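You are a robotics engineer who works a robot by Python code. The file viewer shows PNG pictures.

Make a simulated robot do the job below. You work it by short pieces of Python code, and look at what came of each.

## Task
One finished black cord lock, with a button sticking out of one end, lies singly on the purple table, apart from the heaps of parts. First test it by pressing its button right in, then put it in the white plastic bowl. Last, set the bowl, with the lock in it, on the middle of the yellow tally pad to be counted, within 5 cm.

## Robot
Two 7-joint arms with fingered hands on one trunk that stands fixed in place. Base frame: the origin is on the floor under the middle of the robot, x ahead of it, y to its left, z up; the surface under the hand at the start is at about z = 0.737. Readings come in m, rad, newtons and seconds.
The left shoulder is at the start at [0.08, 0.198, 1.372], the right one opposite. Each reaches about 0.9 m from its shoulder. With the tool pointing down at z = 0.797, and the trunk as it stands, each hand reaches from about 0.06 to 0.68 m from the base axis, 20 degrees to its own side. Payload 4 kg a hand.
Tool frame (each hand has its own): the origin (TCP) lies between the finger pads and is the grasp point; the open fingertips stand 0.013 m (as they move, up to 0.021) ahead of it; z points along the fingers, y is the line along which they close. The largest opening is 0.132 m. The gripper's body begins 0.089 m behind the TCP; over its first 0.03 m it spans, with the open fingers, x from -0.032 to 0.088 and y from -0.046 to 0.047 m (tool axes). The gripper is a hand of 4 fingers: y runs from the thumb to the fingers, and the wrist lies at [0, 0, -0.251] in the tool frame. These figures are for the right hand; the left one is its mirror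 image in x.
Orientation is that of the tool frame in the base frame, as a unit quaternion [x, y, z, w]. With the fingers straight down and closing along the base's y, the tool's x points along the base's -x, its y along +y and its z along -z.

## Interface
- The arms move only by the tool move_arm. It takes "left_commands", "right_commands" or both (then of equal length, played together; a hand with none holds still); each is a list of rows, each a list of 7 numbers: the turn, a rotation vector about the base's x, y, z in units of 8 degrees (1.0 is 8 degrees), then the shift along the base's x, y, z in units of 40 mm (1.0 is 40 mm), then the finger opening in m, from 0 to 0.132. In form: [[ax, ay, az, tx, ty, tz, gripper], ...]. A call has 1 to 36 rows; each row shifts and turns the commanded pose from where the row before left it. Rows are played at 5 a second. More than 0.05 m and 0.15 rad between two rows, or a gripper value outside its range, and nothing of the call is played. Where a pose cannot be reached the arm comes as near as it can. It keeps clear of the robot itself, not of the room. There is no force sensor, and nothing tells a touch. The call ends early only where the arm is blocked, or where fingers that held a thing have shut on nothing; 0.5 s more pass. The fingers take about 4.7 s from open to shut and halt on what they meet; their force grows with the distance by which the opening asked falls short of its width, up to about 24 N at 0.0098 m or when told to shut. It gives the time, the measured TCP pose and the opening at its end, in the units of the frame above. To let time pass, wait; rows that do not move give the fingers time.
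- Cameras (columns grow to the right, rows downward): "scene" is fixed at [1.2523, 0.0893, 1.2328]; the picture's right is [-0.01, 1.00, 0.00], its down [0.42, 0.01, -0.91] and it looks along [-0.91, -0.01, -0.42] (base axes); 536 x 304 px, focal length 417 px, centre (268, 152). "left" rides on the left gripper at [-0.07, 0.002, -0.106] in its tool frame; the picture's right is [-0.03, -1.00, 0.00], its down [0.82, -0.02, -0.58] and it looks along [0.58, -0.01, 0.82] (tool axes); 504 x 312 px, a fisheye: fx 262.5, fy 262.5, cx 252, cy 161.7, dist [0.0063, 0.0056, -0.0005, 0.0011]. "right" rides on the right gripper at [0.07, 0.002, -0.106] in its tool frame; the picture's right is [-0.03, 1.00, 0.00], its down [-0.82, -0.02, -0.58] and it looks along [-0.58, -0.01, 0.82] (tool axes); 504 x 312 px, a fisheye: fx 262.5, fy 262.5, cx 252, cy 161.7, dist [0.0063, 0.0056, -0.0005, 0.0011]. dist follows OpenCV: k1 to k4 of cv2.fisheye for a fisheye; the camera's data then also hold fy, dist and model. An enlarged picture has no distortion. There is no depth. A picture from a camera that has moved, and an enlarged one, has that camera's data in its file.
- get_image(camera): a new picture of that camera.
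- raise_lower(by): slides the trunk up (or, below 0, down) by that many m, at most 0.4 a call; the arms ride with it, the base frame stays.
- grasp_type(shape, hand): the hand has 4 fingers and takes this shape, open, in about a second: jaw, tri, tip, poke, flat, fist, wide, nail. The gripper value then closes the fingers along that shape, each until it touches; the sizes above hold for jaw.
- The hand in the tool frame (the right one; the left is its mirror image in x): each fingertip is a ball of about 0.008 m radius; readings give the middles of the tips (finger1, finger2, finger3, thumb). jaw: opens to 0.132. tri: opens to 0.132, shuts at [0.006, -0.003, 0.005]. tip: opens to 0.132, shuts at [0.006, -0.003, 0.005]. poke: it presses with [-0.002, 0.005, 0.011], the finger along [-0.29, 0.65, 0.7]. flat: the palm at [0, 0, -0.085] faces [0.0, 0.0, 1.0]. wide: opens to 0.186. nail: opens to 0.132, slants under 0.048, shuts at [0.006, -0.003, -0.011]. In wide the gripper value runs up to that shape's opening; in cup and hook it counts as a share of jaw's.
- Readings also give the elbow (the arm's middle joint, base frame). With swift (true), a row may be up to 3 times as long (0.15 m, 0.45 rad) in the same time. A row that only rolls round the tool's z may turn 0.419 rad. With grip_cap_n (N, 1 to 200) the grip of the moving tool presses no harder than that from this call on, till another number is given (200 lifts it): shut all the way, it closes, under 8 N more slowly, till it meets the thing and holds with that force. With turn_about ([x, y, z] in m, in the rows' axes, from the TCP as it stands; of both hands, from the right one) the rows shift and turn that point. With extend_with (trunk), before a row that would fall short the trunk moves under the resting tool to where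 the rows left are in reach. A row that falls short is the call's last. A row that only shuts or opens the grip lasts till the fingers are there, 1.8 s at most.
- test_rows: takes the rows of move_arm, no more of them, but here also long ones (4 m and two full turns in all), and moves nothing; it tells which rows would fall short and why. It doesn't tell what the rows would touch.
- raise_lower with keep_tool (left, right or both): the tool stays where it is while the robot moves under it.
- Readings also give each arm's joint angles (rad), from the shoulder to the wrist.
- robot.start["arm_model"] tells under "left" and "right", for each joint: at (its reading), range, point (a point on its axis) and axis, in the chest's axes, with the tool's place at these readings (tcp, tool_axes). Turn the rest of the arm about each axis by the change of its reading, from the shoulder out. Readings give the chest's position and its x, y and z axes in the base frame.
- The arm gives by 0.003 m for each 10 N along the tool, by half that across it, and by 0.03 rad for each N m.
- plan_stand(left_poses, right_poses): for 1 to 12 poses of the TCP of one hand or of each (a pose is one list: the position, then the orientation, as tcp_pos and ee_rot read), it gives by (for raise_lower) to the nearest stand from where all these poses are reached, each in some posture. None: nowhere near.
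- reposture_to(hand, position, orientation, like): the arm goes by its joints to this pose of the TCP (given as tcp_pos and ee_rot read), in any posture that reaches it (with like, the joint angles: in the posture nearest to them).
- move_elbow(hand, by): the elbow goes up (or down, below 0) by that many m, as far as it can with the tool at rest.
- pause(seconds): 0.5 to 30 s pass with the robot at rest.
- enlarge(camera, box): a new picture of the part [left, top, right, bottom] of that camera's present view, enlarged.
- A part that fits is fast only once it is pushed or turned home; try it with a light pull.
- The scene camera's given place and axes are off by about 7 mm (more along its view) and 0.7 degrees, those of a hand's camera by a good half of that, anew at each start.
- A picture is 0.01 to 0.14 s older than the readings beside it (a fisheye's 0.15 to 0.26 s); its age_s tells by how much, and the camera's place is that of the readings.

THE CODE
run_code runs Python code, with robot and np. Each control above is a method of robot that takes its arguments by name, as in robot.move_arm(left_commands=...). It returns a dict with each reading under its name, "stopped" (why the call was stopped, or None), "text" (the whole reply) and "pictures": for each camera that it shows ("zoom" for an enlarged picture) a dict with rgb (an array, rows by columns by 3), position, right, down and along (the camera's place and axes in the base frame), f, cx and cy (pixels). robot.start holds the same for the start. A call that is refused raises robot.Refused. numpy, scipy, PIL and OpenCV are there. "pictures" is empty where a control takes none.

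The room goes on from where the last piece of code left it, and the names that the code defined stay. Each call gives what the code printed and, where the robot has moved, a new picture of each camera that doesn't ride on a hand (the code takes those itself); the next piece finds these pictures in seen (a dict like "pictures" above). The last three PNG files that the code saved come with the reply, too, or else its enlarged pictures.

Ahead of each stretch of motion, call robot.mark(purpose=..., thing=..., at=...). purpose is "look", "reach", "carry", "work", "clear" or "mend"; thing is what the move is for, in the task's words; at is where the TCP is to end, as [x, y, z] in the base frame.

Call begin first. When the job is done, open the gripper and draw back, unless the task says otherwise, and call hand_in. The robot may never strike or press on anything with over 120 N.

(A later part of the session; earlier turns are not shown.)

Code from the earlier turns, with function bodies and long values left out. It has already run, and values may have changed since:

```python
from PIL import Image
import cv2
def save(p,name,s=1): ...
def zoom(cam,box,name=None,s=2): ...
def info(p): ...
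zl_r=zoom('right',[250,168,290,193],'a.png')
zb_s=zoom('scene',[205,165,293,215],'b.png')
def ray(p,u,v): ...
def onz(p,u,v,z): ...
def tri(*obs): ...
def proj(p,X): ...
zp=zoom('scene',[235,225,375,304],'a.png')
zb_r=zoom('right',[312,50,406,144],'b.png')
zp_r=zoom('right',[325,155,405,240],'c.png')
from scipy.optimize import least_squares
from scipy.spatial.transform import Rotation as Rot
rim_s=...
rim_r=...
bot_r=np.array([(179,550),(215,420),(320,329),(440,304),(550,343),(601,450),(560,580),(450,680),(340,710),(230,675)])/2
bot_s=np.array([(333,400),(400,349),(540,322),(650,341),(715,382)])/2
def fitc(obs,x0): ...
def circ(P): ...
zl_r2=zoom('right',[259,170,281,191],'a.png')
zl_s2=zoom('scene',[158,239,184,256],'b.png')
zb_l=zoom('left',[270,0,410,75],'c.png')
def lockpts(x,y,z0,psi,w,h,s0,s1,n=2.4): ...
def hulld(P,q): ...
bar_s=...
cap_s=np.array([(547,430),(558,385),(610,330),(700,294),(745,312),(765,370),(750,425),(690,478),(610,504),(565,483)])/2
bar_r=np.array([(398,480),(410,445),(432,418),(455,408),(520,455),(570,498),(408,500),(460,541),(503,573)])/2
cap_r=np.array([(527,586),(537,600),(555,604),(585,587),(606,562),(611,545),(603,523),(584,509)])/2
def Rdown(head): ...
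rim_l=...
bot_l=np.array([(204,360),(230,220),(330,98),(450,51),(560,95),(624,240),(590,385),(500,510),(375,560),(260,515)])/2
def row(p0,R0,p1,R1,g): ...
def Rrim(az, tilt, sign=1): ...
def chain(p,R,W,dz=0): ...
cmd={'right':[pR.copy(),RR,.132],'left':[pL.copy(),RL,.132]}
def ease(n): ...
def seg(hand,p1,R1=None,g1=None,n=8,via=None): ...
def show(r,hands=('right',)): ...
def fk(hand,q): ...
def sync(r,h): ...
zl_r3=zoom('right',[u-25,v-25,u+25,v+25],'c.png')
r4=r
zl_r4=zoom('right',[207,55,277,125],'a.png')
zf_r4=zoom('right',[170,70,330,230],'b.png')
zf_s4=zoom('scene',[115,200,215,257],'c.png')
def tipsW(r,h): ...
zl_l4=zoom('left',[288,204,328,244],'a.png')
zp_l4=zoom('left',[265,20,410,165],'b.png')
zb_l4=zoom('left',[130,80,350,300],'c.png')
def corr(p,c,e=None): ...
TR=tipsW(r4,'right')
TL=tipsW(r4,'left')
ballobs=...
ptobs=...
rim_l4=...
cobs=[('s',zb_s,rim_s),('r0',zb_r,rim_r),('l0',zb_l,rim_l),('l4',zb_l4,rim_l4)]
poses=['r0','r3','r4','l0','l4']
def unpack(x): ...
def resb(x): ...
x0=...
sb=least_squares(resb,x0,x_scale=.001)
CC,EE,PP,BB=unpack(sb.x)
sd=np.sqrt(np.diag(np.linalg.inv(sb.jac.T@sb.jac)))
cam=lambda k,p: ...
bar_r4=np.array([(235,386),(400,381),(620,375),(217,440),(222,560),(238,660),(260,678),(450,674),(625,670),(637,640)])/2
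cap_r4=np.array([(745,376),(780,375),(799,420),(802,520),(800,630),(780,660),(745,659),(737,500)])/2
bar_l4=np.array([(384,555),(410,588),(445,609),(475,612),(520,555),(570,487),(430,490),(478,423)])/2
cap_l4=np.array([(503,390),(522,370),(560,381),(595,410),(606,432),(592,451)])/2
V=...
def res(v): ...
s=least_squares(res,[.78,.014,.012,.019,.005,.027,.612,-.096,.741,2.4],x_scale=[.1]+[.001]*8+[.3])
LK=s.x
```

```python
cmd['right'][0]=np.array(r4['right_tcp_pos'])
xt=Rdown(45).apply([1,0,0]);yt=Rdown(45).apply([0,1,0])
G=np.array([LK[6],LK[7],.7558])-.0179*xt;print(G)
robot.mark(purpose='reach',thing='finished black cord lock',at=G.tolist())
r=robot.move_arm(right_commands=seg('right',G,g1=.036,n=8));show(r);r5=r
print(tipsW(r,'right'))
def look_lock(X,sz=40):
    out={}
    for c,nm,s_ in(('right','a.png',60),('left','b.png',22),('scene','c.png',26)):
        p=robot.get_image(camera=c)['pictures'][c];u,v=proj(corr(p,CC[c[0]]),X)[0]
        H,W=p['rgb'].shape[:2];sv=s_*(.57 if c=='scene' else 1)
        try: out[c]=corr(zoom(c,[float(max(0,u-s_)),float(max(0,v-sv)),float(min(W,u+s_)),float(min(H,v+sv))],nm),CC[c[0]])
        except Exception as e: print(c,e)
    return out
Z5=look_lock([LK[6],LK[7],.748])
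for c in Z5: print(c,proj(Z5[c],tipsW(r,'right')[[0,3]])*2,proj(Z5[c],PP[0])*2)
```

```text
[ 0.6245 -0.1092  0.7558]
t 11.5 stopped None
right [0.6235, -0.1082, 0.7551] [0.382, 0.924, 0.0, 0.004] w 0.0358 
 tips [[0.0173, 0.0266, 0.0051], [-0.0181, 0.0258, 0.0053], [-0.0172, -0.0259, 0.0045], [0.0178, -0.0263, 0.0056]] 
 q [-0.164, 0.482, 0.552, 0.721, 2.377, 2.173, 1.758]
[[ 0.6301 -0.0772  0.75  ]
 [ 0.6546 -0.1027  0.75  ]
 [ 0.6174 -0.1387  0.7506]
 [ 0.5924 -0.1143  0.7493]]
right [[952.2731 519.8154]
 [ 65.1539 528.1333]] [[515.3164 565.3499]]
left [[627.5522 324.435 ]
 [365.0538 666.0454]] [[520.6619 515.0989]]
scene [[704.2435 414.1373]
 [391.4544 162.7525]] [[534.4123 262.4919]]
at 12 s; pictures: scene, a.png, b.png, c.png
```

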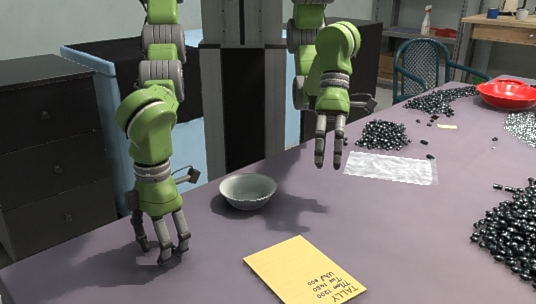

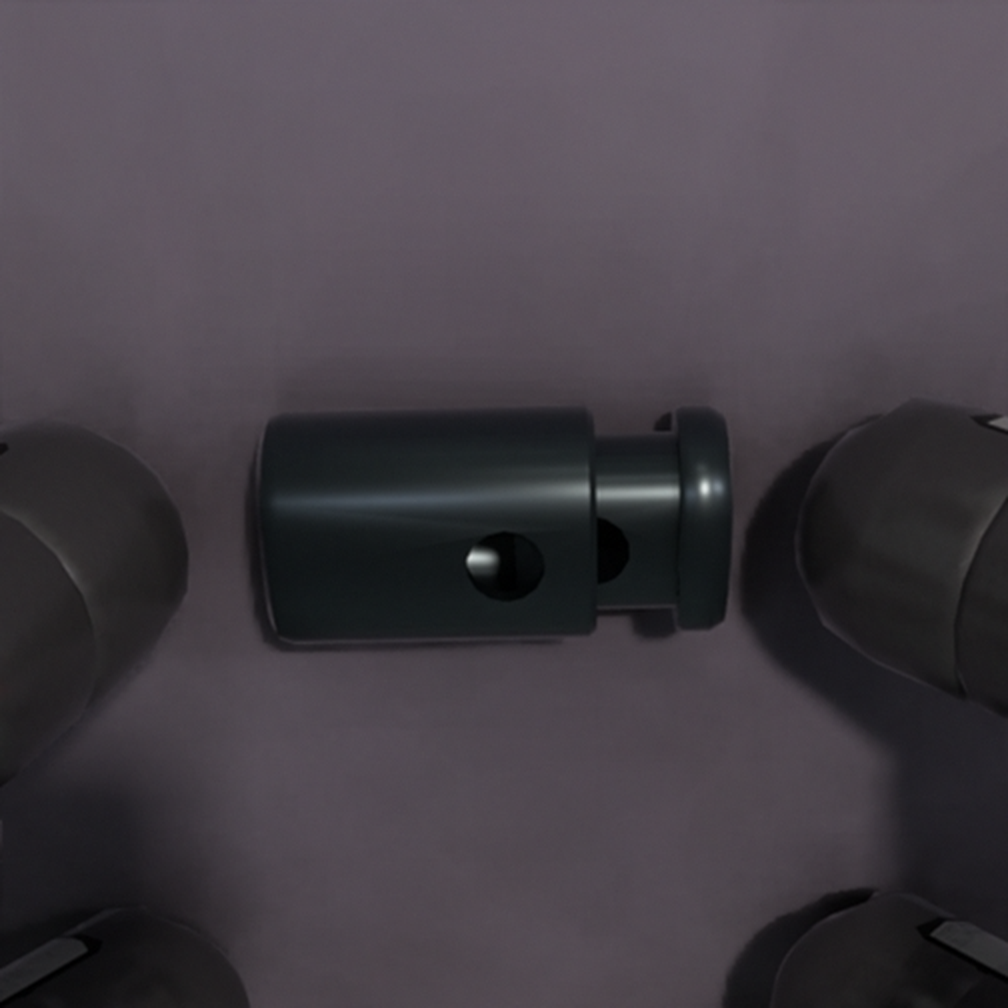

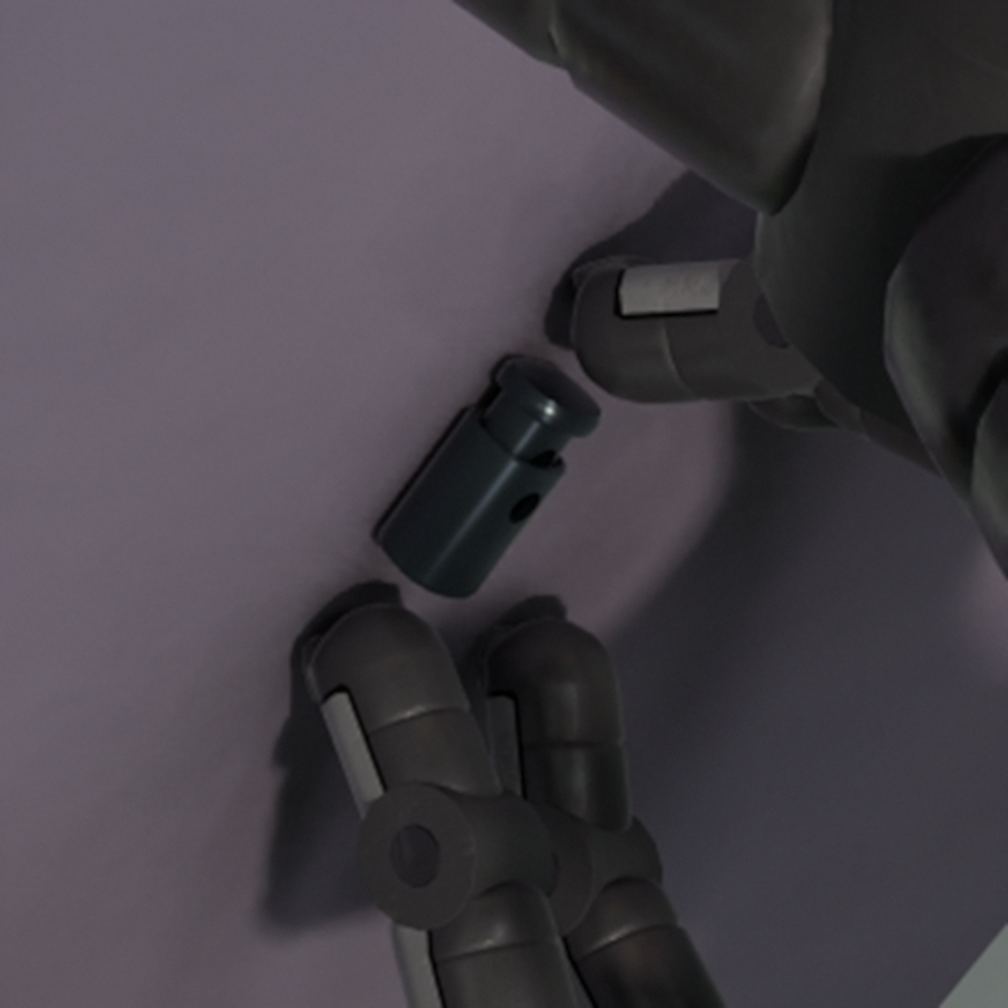

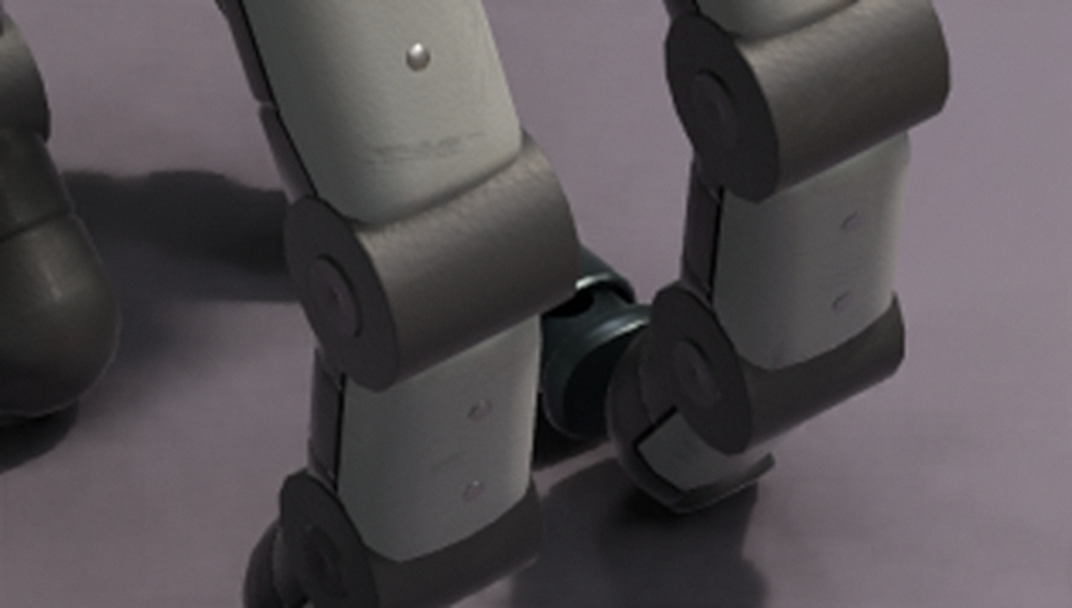

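```python
G2=G+[0,0,-.0008]
robot.mark(purpose='work',thing='button of the cord lock',at=G2.tolist())
rows=seg('right',G2,g1=.028,n=2)+seg('right',G2,g1=.016,n=4)
r=robot.move_arm(right_commands=rows);show(r);r6=r
print(tipsW(r,'right'))
Z6=look_lock([LK[6],LK[7],.748])
```

```text
t 13.1 stopped None
right [0.6234, -0.1086, 0.753] [0.383, 0.924, 0.0, 0.002] w 0.0215 
 tips [[0.0179, 0.0158, 0.0041], [-0.0181, 0.0055, -0.001], [-0.0184, -0.0061, 0.0004], [0.0172, -0.0174, 0.0042]] 
 q [-0.164, 0.483, 0.548, 0.719, 2.379, 2.169, 1.759]
[[ 0.6219 -0.0848  0.7489]
 [ 0.6401 -0.1175  0.7541]
 [ 0.6321 -0.1259  0.7527]
 [ 0.5989 -0.1087  0.7487]]
at 13 s; pictures: scene, a.png, b.png, c.png
```

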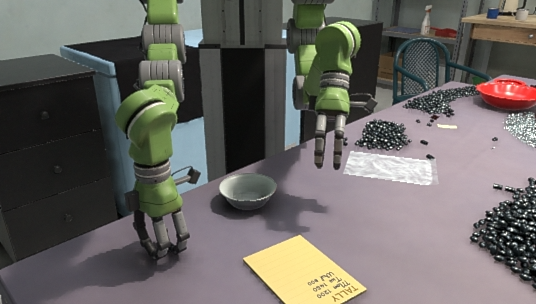

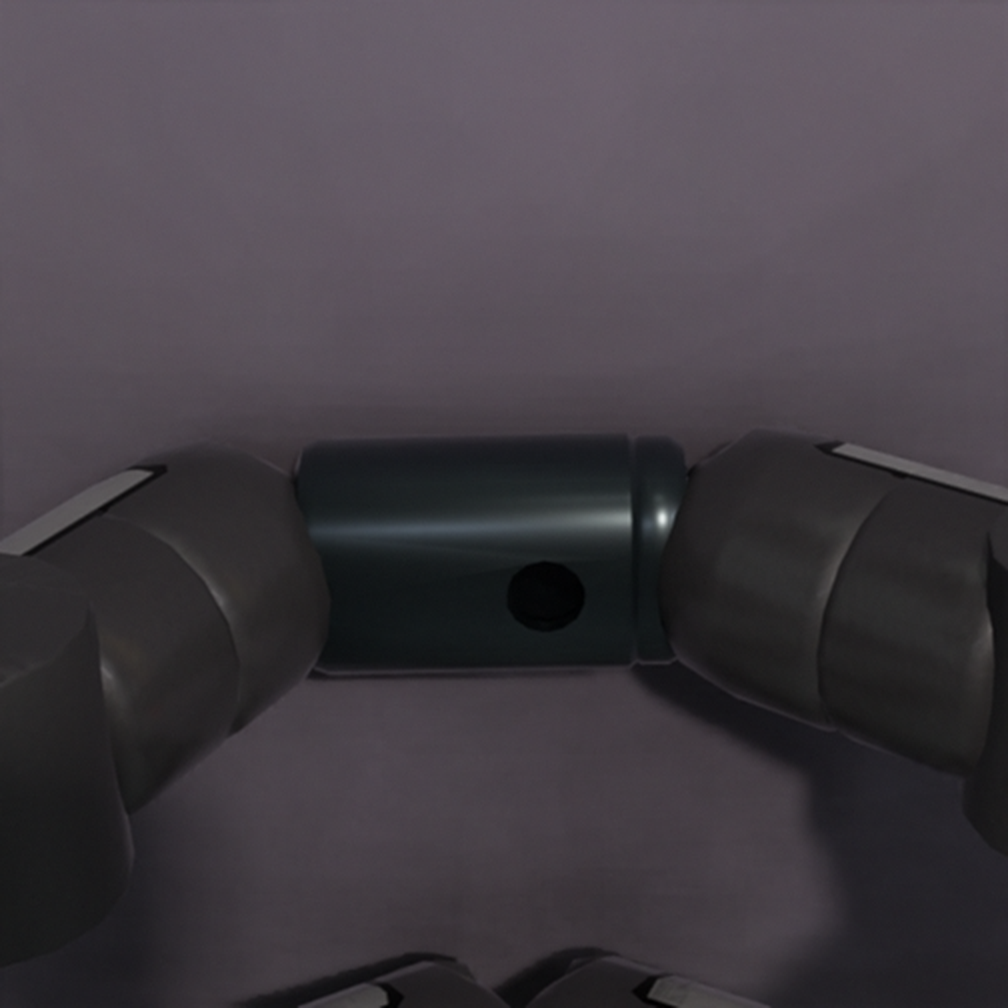

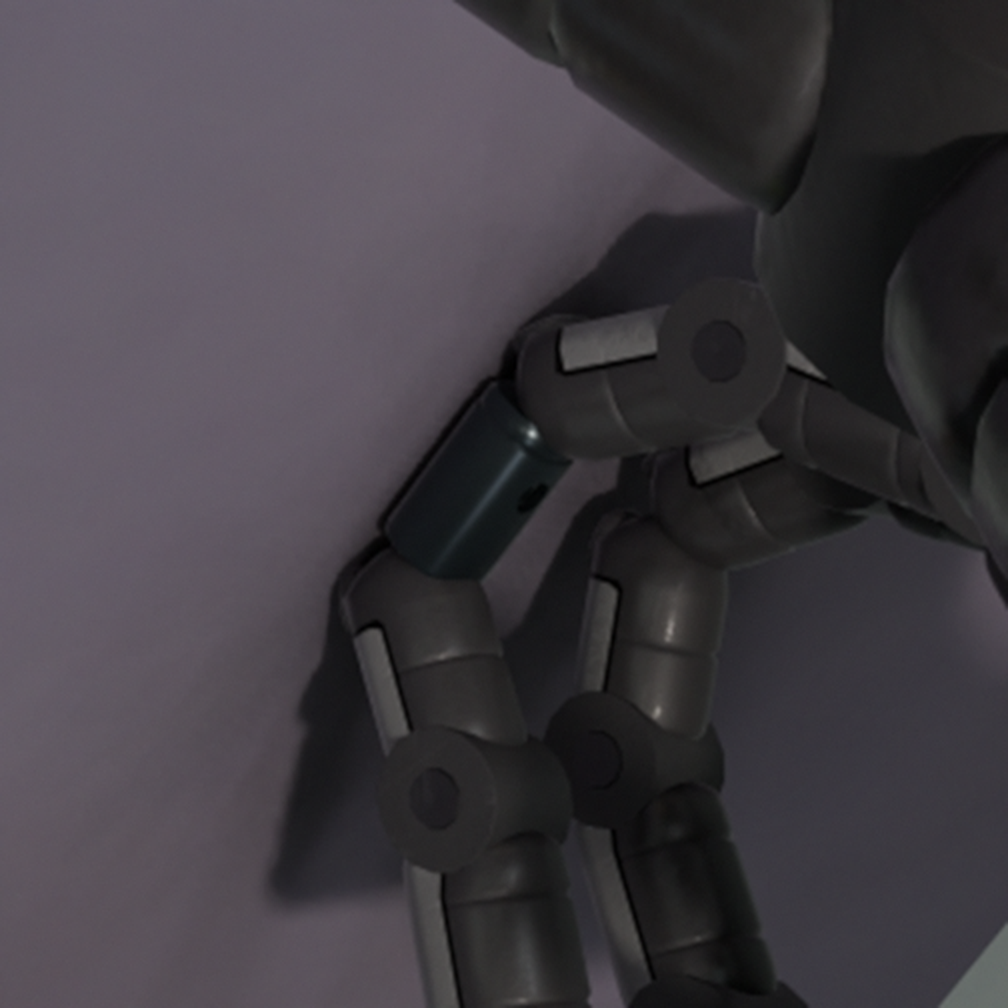

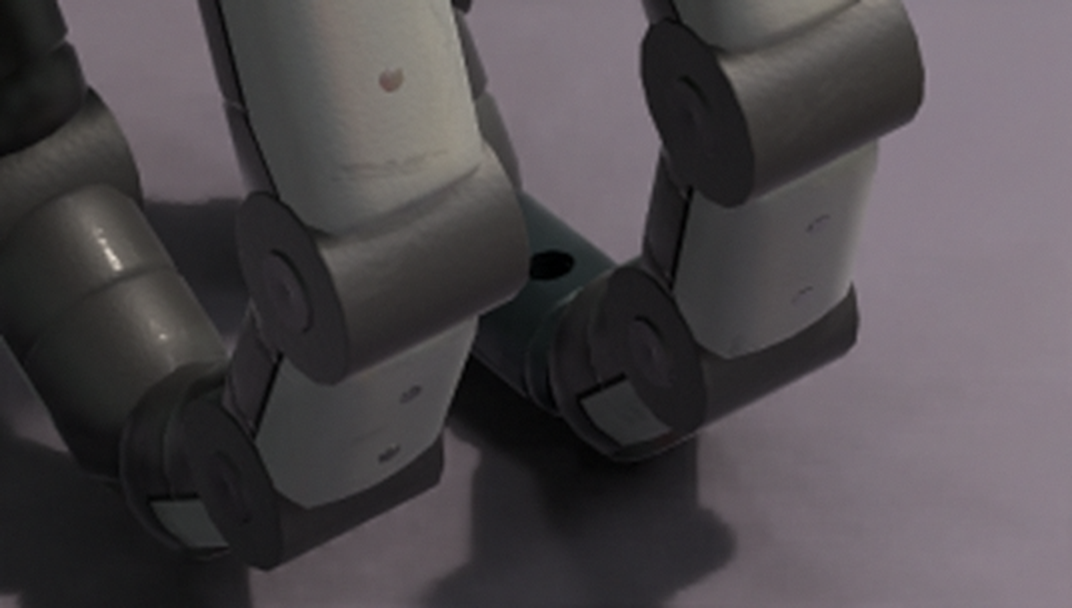

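```python
robot.mark(purpose='work',thing='button of the cord lock',at=G2.tolist())
r=robot.move_arm(right_commands=seg('right',G2,g1=.0245,n=2));show(r);r7=r
print(tipsW(r,'right'))
Z7=look_lock([LK[6],LK[7],.748])
```

```text
t 14.0 stopped None
right [0.6237, -0.1083, 0.7535] [0.383, 0.924, 0.0, 0.002] w 0.0247 
 tips [[0.0181, 0.0202, 0.0041], [-0.0184, 0.0083, 0.0001], [-0.0176, -0.007, 0.0003], [0.0178, -0.0213, 0.0042]] 
 q [-0.164, 0.483, 0.548, 0.719, 2.379, 2.171, 1.759]
[[ 0.6252 -0.0812  0.7494]
 [ 0.6426 -0.1155  0.7535]
 [ 0.6312 -0.1257  0.7533]
 [ 0.5961 -0.1108  0.7492]]
at 14 s; pictures: scene, a.png, b.png, c.png
```

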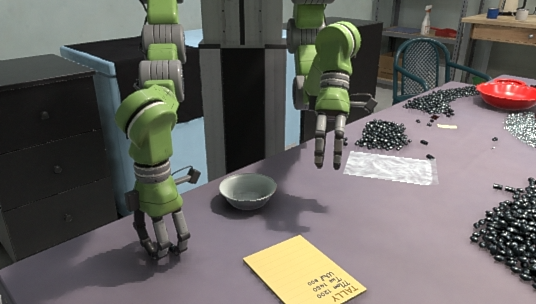

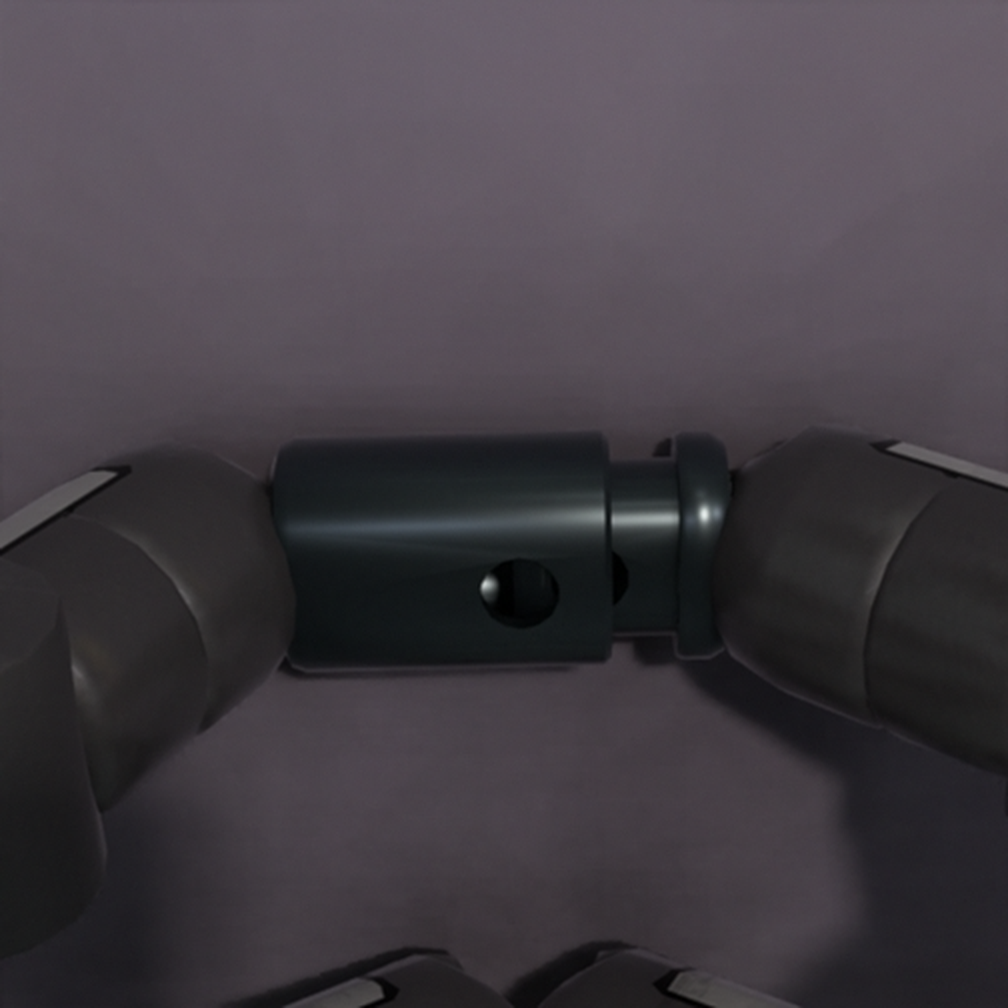

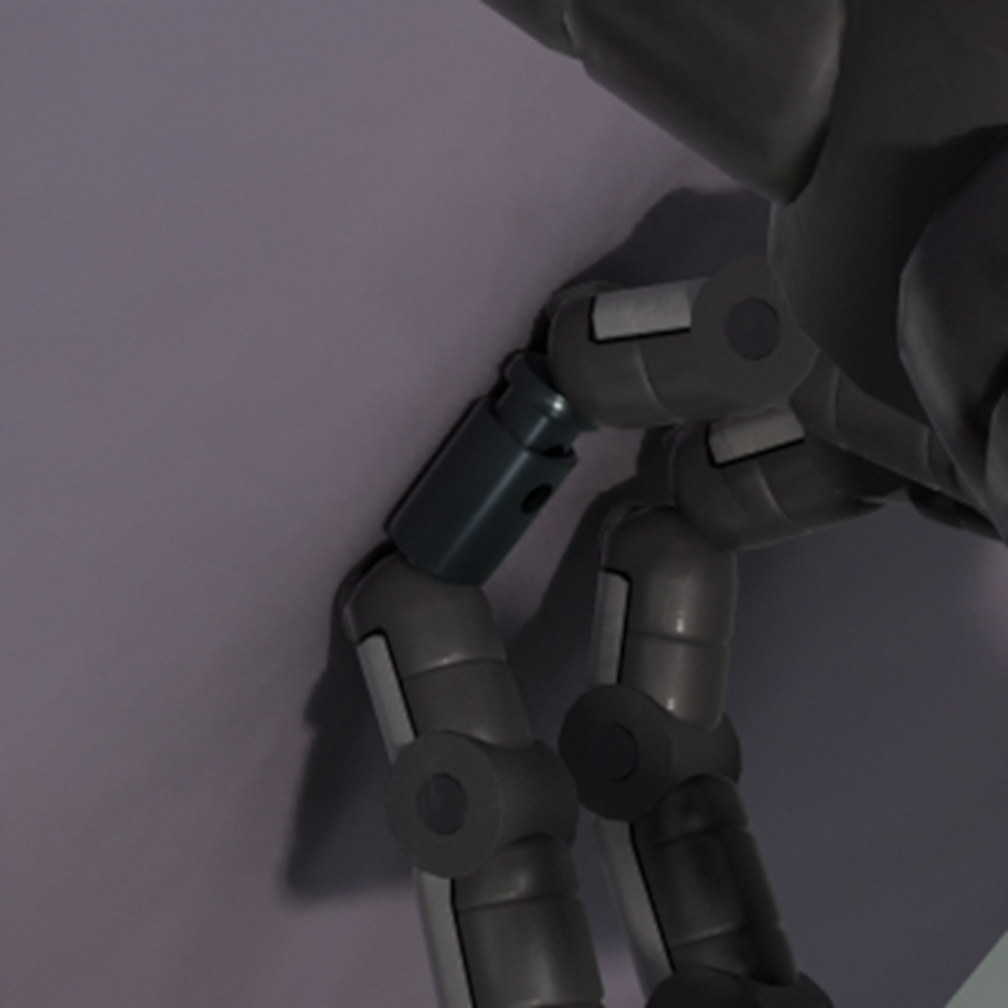

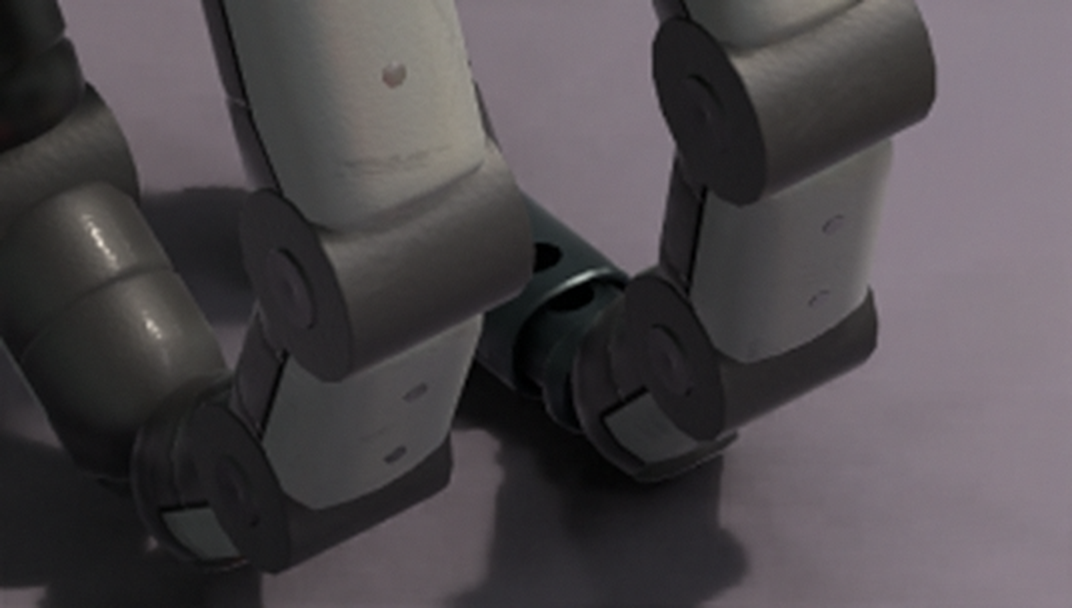

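```python
def ontool(p,u,v,r,h,x):
    O,d=ray(p,u/2,v/2);R=Rot.from_quat(r[h+'_ee_rot']).inv();O=R.apply(O-np.array(r[h+'_tcp_pos']));d=R.apply(d);return O+d*(x-O[0])/d[0]
q=cam('s',zf_s4)
for n,uv,x in(('f2 dist',(487,385),-.027),('f1 dist',(691,292),.009),('f3 dist',(215,168),-.027),('f2 mid',(492,230),-.028),('f1 mid',(698,140),.008)):print(n,ontool(q,*uv,r4,'right',x))
for n,uv,x in(('f1 dist',(650,352),.009),('f1 mid',(697,108),.008),('f2 dist',(228,480),-.027),('f2 mid',(290,290),-.028)):print('now',n,ontool(Z7['scene'],*uv,r7,'right',x))
bot_l4=np.array([(190,690),(230,718),(290,720),(360,692),(415,645),(440,585)])/2
print('floor',fitc([(cam('s',zb_s),bot_s),(cam('r0',zb_r),bot_r),(cam('l0',zb_l),bot_l),(cam('l4',zb_l4),bot_l4)],[.43,.04,.743,.039]))
# outer profile from the scene silhouette
sil=np.array([(200,345),(225,370),(254,392),(266,418),(300,460),(345,500),(400,528),(460,544),(530,547),(600,538),(680,508),(730,468),(775,420),(797,378),(830,352)])/2
q=cam('s',zb_s)
from scipy.interpolate import interp1d
sd_=interp1d(np.arange(len(sil)),sil,axis=0)(np.linspace(0,len(sil)-1,300))
for z in np.arange(.742,.781,.003):
    d=np.array([np.linalg.norm(onz(q,u,v,z)[:2]-BB[:2]) for u,v in sd_]);print(round(z,3),d[:150].min().round(4),d[150:].min().round(4))
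```

```text
f2 dist [-0.027   0.043  -0.0123]
f1 dist [ 0.009   0.0456 -0.0138]
f3 dist [-0.027  -0.0429 -0.0126]
f2 mid [-0.028   0.0524 -0.0459]
f1 mid [ 0.008   0.0538 -0.0466]
now f1 dist [ 0.009   0.0333 -0.0116]
now f1 mid [ 0.008   0.0473 -0.0452]
now f2 dist [-0.027   0.0236 -0.012 ]
now f2 mid [-0.028   0.0412 -0.0419]
floor (array([0.4335, 0.0394, 0.7441, 0.0386]), np.float64(0.0014914080058029758))
0.742 0.0378 0.0369
0.745 0.0412 0.0404
0.748 0.0437 0.0431
0.751 0.0461 0.0454
0.754 0.0479 0.0476
0.757 0.0497 0.0495
0.76 0.0509 0.0508
0.763 0.052 0.0521
0.766 0.0535 0.0537
0.769 0.0555 0.0557
0.772 0.0578 0.058
0.775 0.0604 0.0607
0.778 0.0629 0.0634
0.781 0.065 0.0662
at 14 s; pictures: none, as the robot has not moved
```

```python
Bc=np.array([.4337,.0393,0])
D=Bc-.002*xt
robot.mark(purpose='carry',thing='tested cord lock to the white plastic bowl',at=[float(D[0]),float(D[1]),.761])
rows=seg('right',D+[0,0,.81],n=18,via=[G2+[0,0,.06],G2+[0,0,.10],D+[.03,-.02,.86],D+[0,0,.845]])
t=robot.test_rows(right_commands=rows)['text'];print(t)
assert 'every row is in reach' in t
r=robot.move_arm(right_commands=rows);show(r,('right','left'));r8=r
p=robot.get_image(camera='right')['pictures']['right'];pc=corr(p,CC['r'])
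def overlay(pc,curves,name,s=2):
    im=np.array(Image.fromarray(np.asarray(pc['rgb']).astype('uint8')).resize((pc['rgb'].shape[1]*s,pc['rgb'].shape[0]*s),Image.LANCZOS))
    for C in curves:
        for u,v in proj(pc,C)*s:
            if abs(u)<5000 and abs(v)<5000: cv2.circle(im,(int(u),int(v)),2,(255,0,0),-1)
    Image.fromarray(im).save(name)
th=np.linspace(0,2*np.pi,48);ring=lambda c,rad,z:np.c_[c[0]+rad*np.cos(th),c[1]+rad*np.sin(th),z+0*th]
overlay(pc,[ring(Bc,.064,.78),ring(Bc,.0386,.744)],'a.png')
overlay(corr(zoom('scene',[185,135,315,215]),CC['s']),[ring(Bc,.064,.78),tipsW(r,'right')],'b.png')
```

```text
every row is in reach
right fingertips at the last pose, as now bent (base frame): [[0.436, 0.065, 0.804], [0.453, 0.031, 0.807], [0.442, 0.02, 0.807], [0.407, 0.036, 0.804]]
t 18.0 stopped None
right [0.434, 0.0381, 0.8086] [0.383, 0.924, 0.0, 0.001] w 0.0224 
 tips [[0.0173, 0.0184, 0.0054], [-0.0184, 0.0083, 0.0001], [-0.0176, -0.007, 0.0003], [0.0175, -0.0194, 0.0042]] 
 q [-0.592, -0.14, 1.094, 1.079, 1.937, 2.756, 1.745]
left [0.4734, 0.2088, 0.8606] [-0.621, 0.74, -0.197, 0.165] w 0.05 
 tips [[-0.0174, 0.0323, 0.0046], [0.0174, 0.0313, 0.0052], [0.0181, -0.0325, 0.0055], [-0.0172, -0.0339, 0.0046]] 
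 q [0.12, -0.464, 0.857, 1.923, 2.466, 2.278, -1.045]
at 18 s; pictures: scene, a.png, b.png
```

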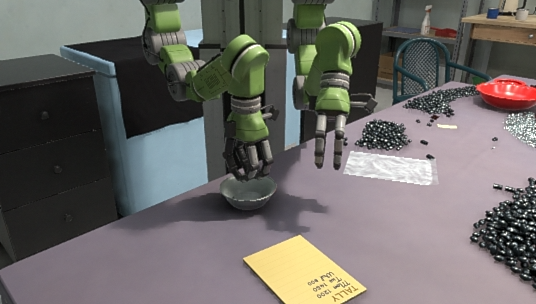

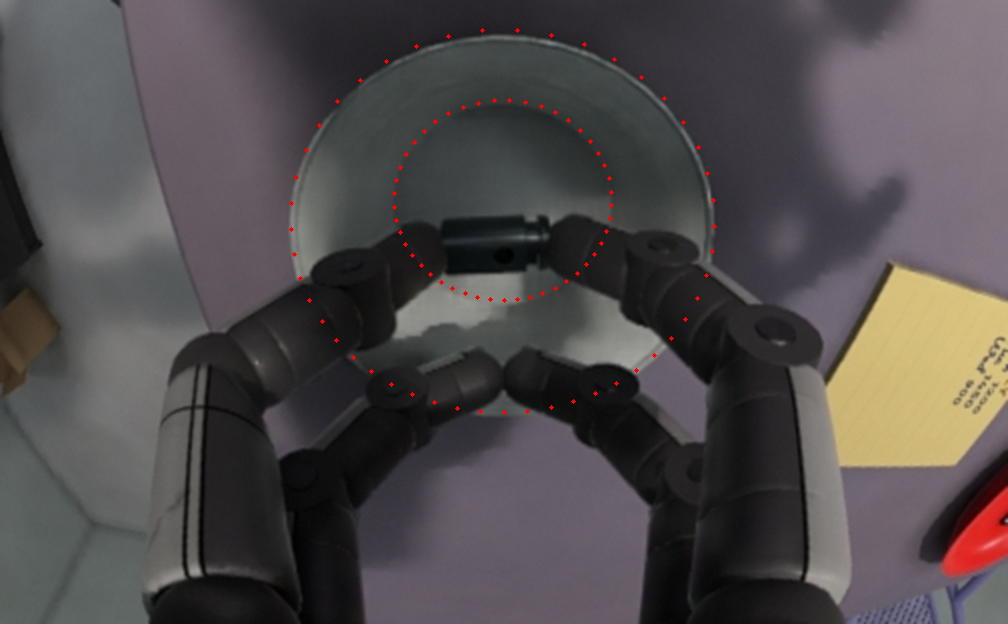

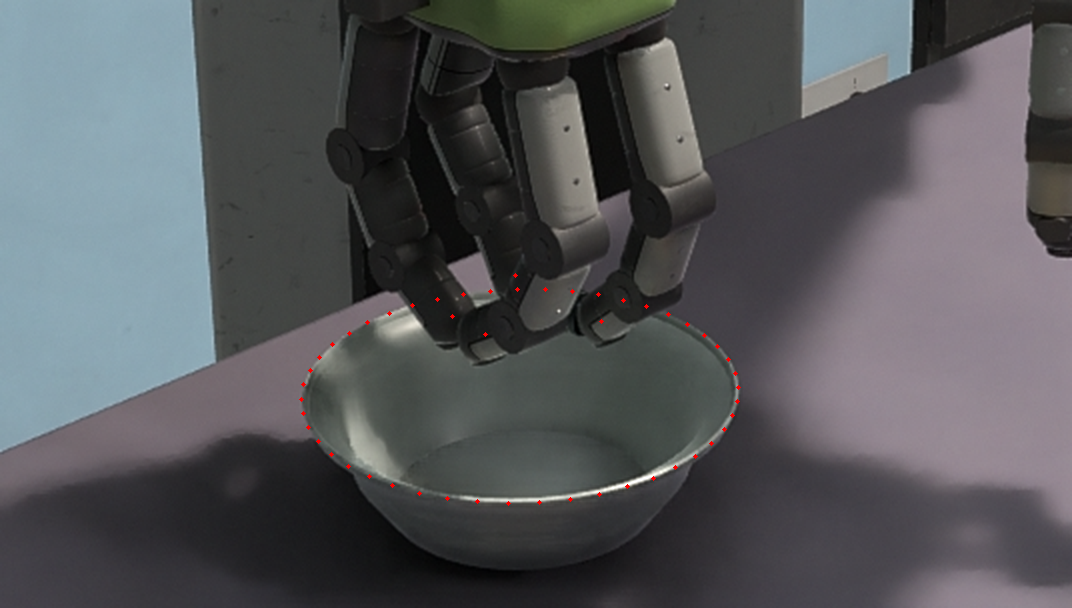

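```python
D2=D+[.0005,-.0005,.7605]
robot.mark(purpose='carry',thing='tested cord lock into the white plastic bowl',at=D2.tolist())
r=robot.move_arm(right_commands=seg('right',D2,n=7));show(r)
assert r['stopped'] is None
robot.mark(purpose='clear',thing='cord lock in the white plastic bowl',at=D2.tolist())
r=robot.move_arm(right_commands=seg('right',D2,g1=.032,n=2));show(r);r9=r
p=robot.get_image(camera='right')['pictures']['right'];pc=corr(p,CC['r'])
overlay(pc,[ring(Bc,.064,.78),ring(Bc,.0386,.744)],'a.png')
zoom('right',[190,65,310,185],'b.png')
overlay(corr(zoom('scene',[185,135,315,215]),CC['s']),[ring(Bc,.064,.78)],'c.png')
```

```text
t 19.8 stopped None
right [0.434, 0.0381, 0.7582] [0.383, 0.924, -0.001, 0.001] w 0.0236 
 tips [[0.018, 0.0178, 0.0039], [-0.0184, 0.0083, 0.0001], [-0.0176, -0.007, 0.0003], [0.0175, -0.0194, 0.0042]] 
 q [-0.59, -0.105, 0.899, 1.154, 2.126, 2.534, 1.93]
t 21.1 stopped None
right [0.4339, 0.0385, 0.7587] [0.383, 0.924, 0.0, 0.001] w 0.0317 
 tips [[0.0177, 0.02, 0.0029], [-0.0174, 0.0109, 0.001], [-0.0182, -0.0117, 0.0011], [0.018, -0.0216, 0.0027]] 
 q [-0.59, -0.106, 0.899, 1.154, 2.126, 2.534, 1.932]
at 21 s; pictures: scene, a.png, b.png, c.png
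```

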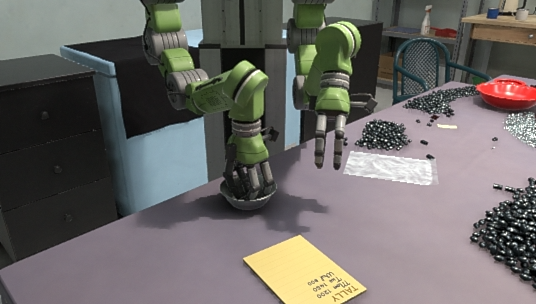

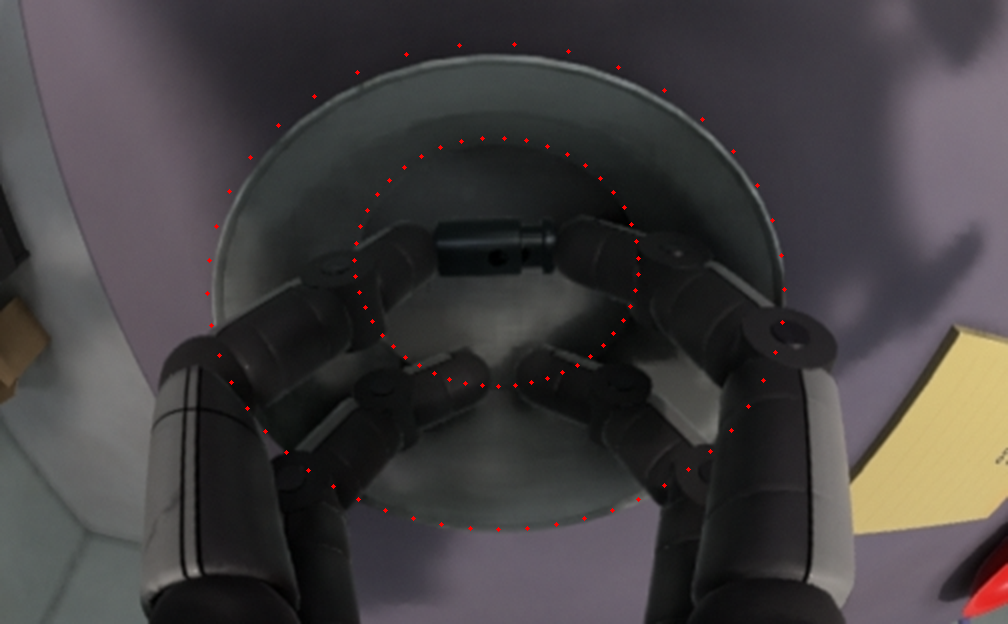

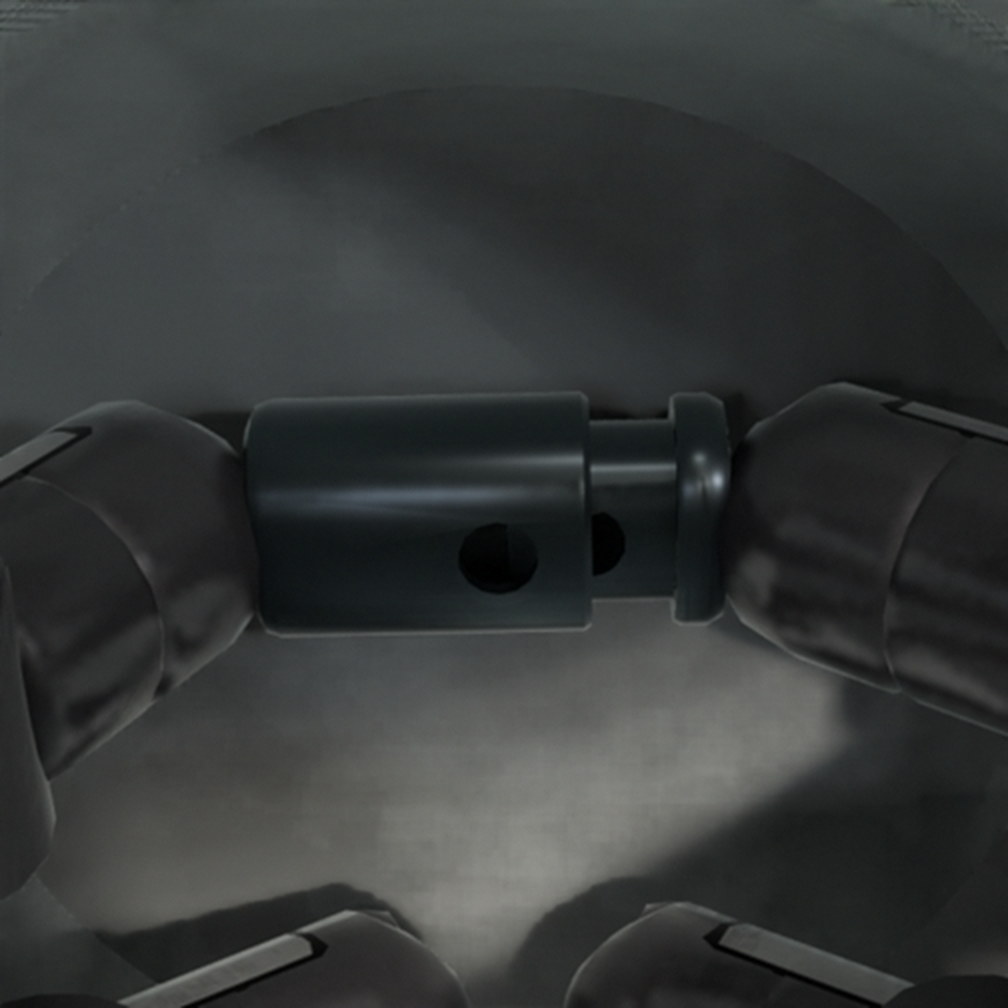

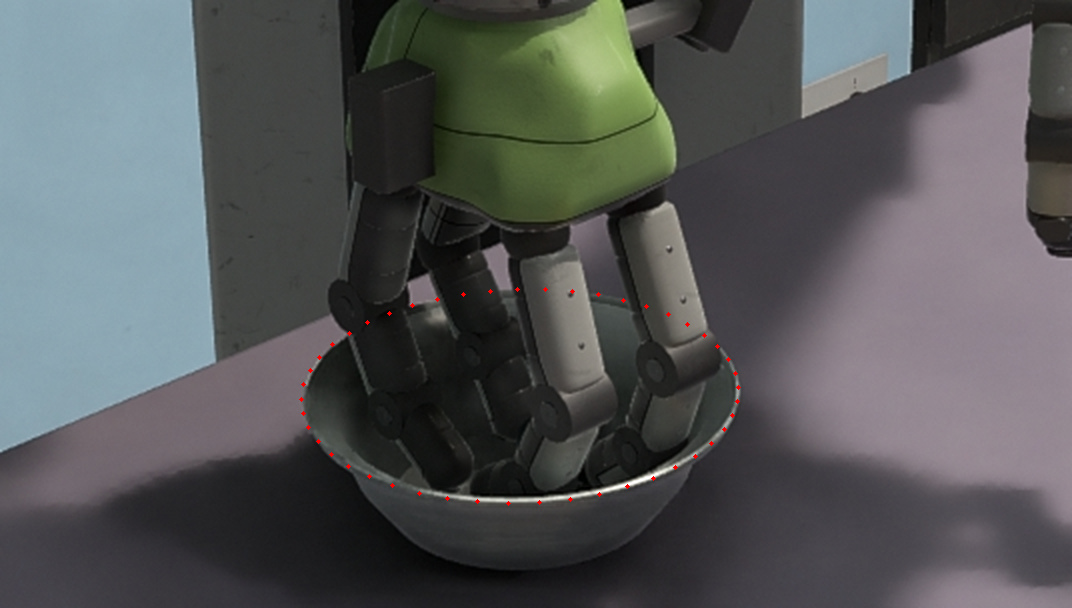

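```python
r=robot.move_arm(right_commands=seg('right',D2+[0,0,.001],g1=.037,n=2));show(r);r9=r
zoom('right',[190,65,310,185],'b.png')
overlay(corr(zoom('scene',[185,135,315,215]),CC['s']),[ring(Bc,.064,.78)],'c.png')
```

```text
t 22.5 stopped None
right [0.4334, 0.0376, 0.7604] [0.383, 0.924, 0.0, 0.002] w 0.034 
 tips [[0.019, 0.0244, 0.0052], [-0.0178, 0.0232, 0.0046], [-0.0183, -0.02, 0.005], [0.0187, -0.0259, 0.0045]] 
 q [-0.59, -0.11, 0.906, 1.154, 2.121, 2.541, 1.927]
at 23 s; pictures: scene, b.png, c.png
```

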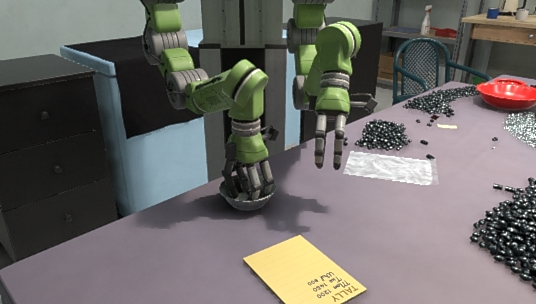

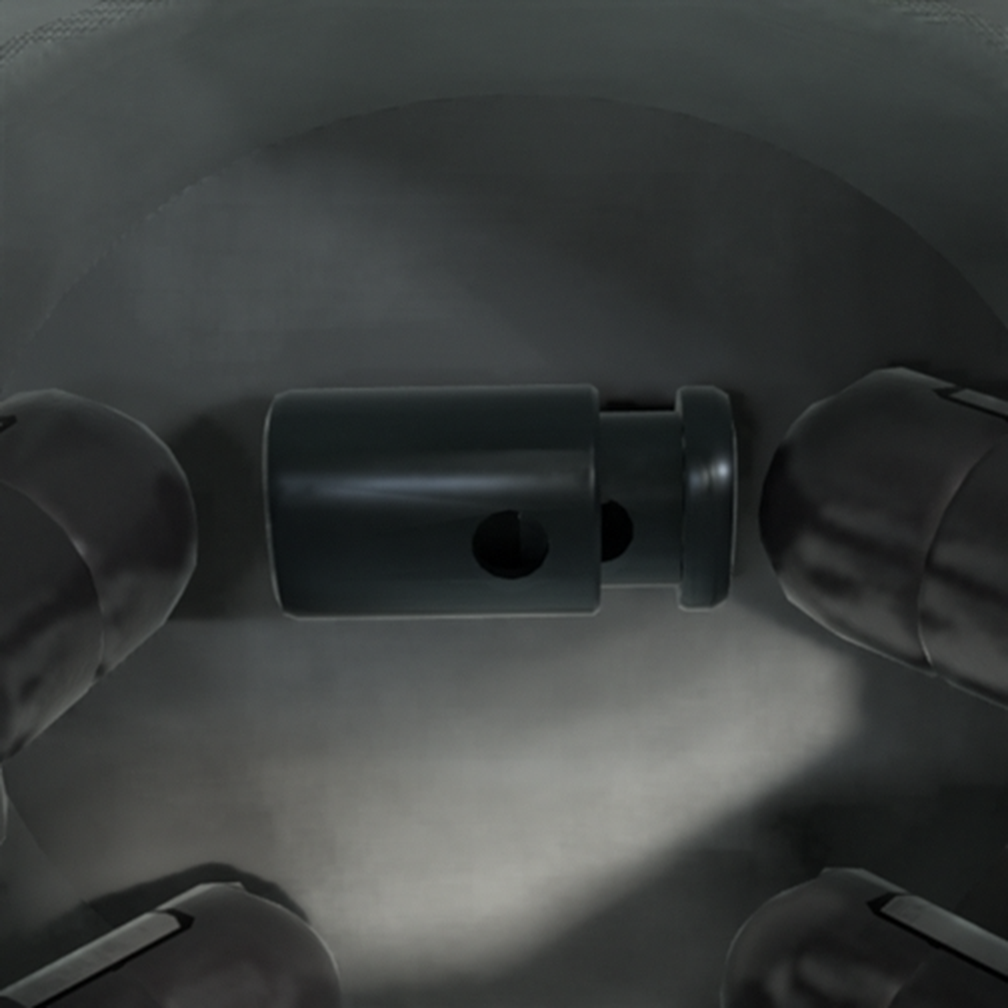

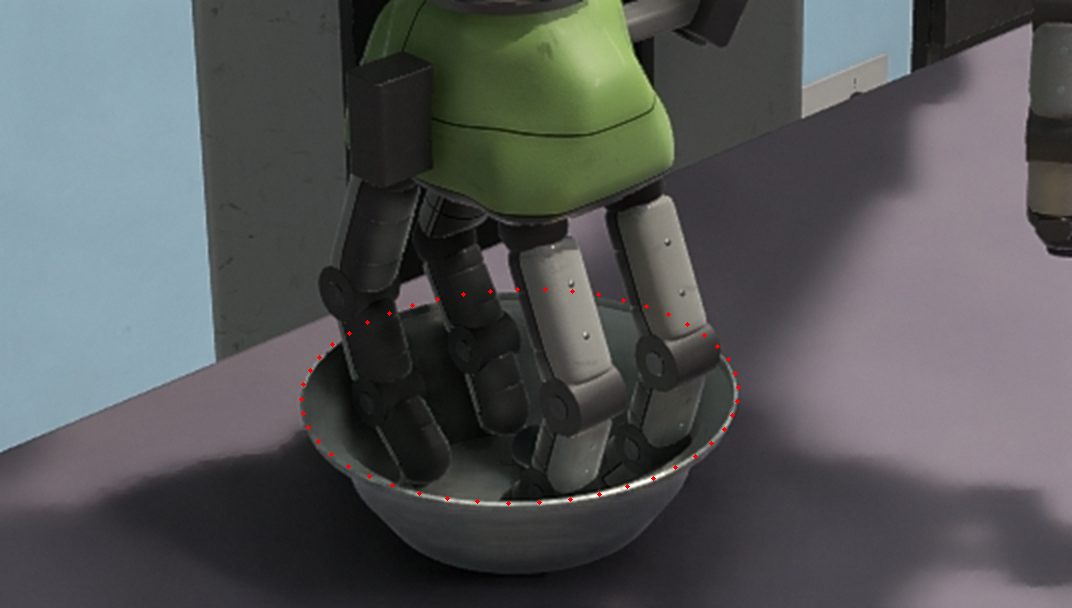

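```python
Bc=np.array([.435,.039,0])
RG,eG=Rrim(145,27,1);zG=RG.apply([0,0,1])
GB=Bc+eG*.0504+[0,0,.7685];PG=GB-.045*zG
PK=np.array([.48,-.19,.86])
p0=cmd['right'][0].copy()
rr=seg('right',PK,g1=.037,n=18,via=[p0+[0,0,.05],p0+[0,0,.085],p0+[.01,-.03,.10]]);rr+=[[0,0,0,0,0,0,.037]]*4
ll=[[0,0,0,0,0,0,.05]]*10+seg('left',PG,RG,.03,n=12,via=[PG-.04*zG+[.03,.02,0]])
t=robot.test_rows(left_commands=ll,right_commands=rr)['text'];print(t)
assert 'every row is in reach' in t
robot.mark(purpose='clear',thing='cord lock in the white plastic bowl',at=PK.tolist())
r=robot.move_arm(left_commands=ll,right_commands=rr);show(r,('right','left'));r10=r;print(PG)
p=robot.get_image(camera='left')['pictures']['left'];pc=corr(p,CC['l'])
overlay(pc,[ring(Bc,.0635,.78),ring(Bc,.0386,.744)],'a.png')
zs10=corr(zoom('scene',[185,135,315,215]),CC['s']);overlay(zs10,[ring(Bc,.0635,.78),tipsW(r,'left')],'b.png')
```

```text
every row is in reach
left fingertips at the last pose, as now bent (base frame): [[0.365, 0.108, 0.791], [0.344, 0.079, 0.791], [0.392, 0.045, 0.821], [0.412, 0.075, 0.821]]
right fingertips at the last pose, as now bent (base frame): [[0.483, -0.161, 0.853], [0.508, -0.187, 0.853], [0.478, -0.217, 0.853], [0.448, -0.196, 0.853]]
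t 27.4 stopped None
right [0.4794, -0.1906, 0.858] [0.383, 0.924, 0.0, 0.001] w 0.0379 
 tips [[0.0182, 0.0267, 0.0051], [-0.0182, 0.0268, 0.0052], [-0.0175, -0.0278, 0.0052], [0.018, -0.0266, 0.0053]] 
 q [-0.019, -0.382, 1.595, 0.812, 1.969, 2.724, 1.203]
left [0.3761, 0.077, 0.8097] [-0.446, 0.864, -0.206, 0.111] w 0.0292 
 tips [[-0.0181, 0.0227, 0.0051], [0.0179, 0.0226, 0.0053], [0.0174, -0.0221, 0.005], [-0.0181, -0.0233, 0.0052]] 
 q [-0.272, -0.618, 0.618, 2.194, 2.536, 2.162, -1.04]
[0.377  0.0796 0.8086]
at 27 s; pictures: scene, a.png, b.png
```

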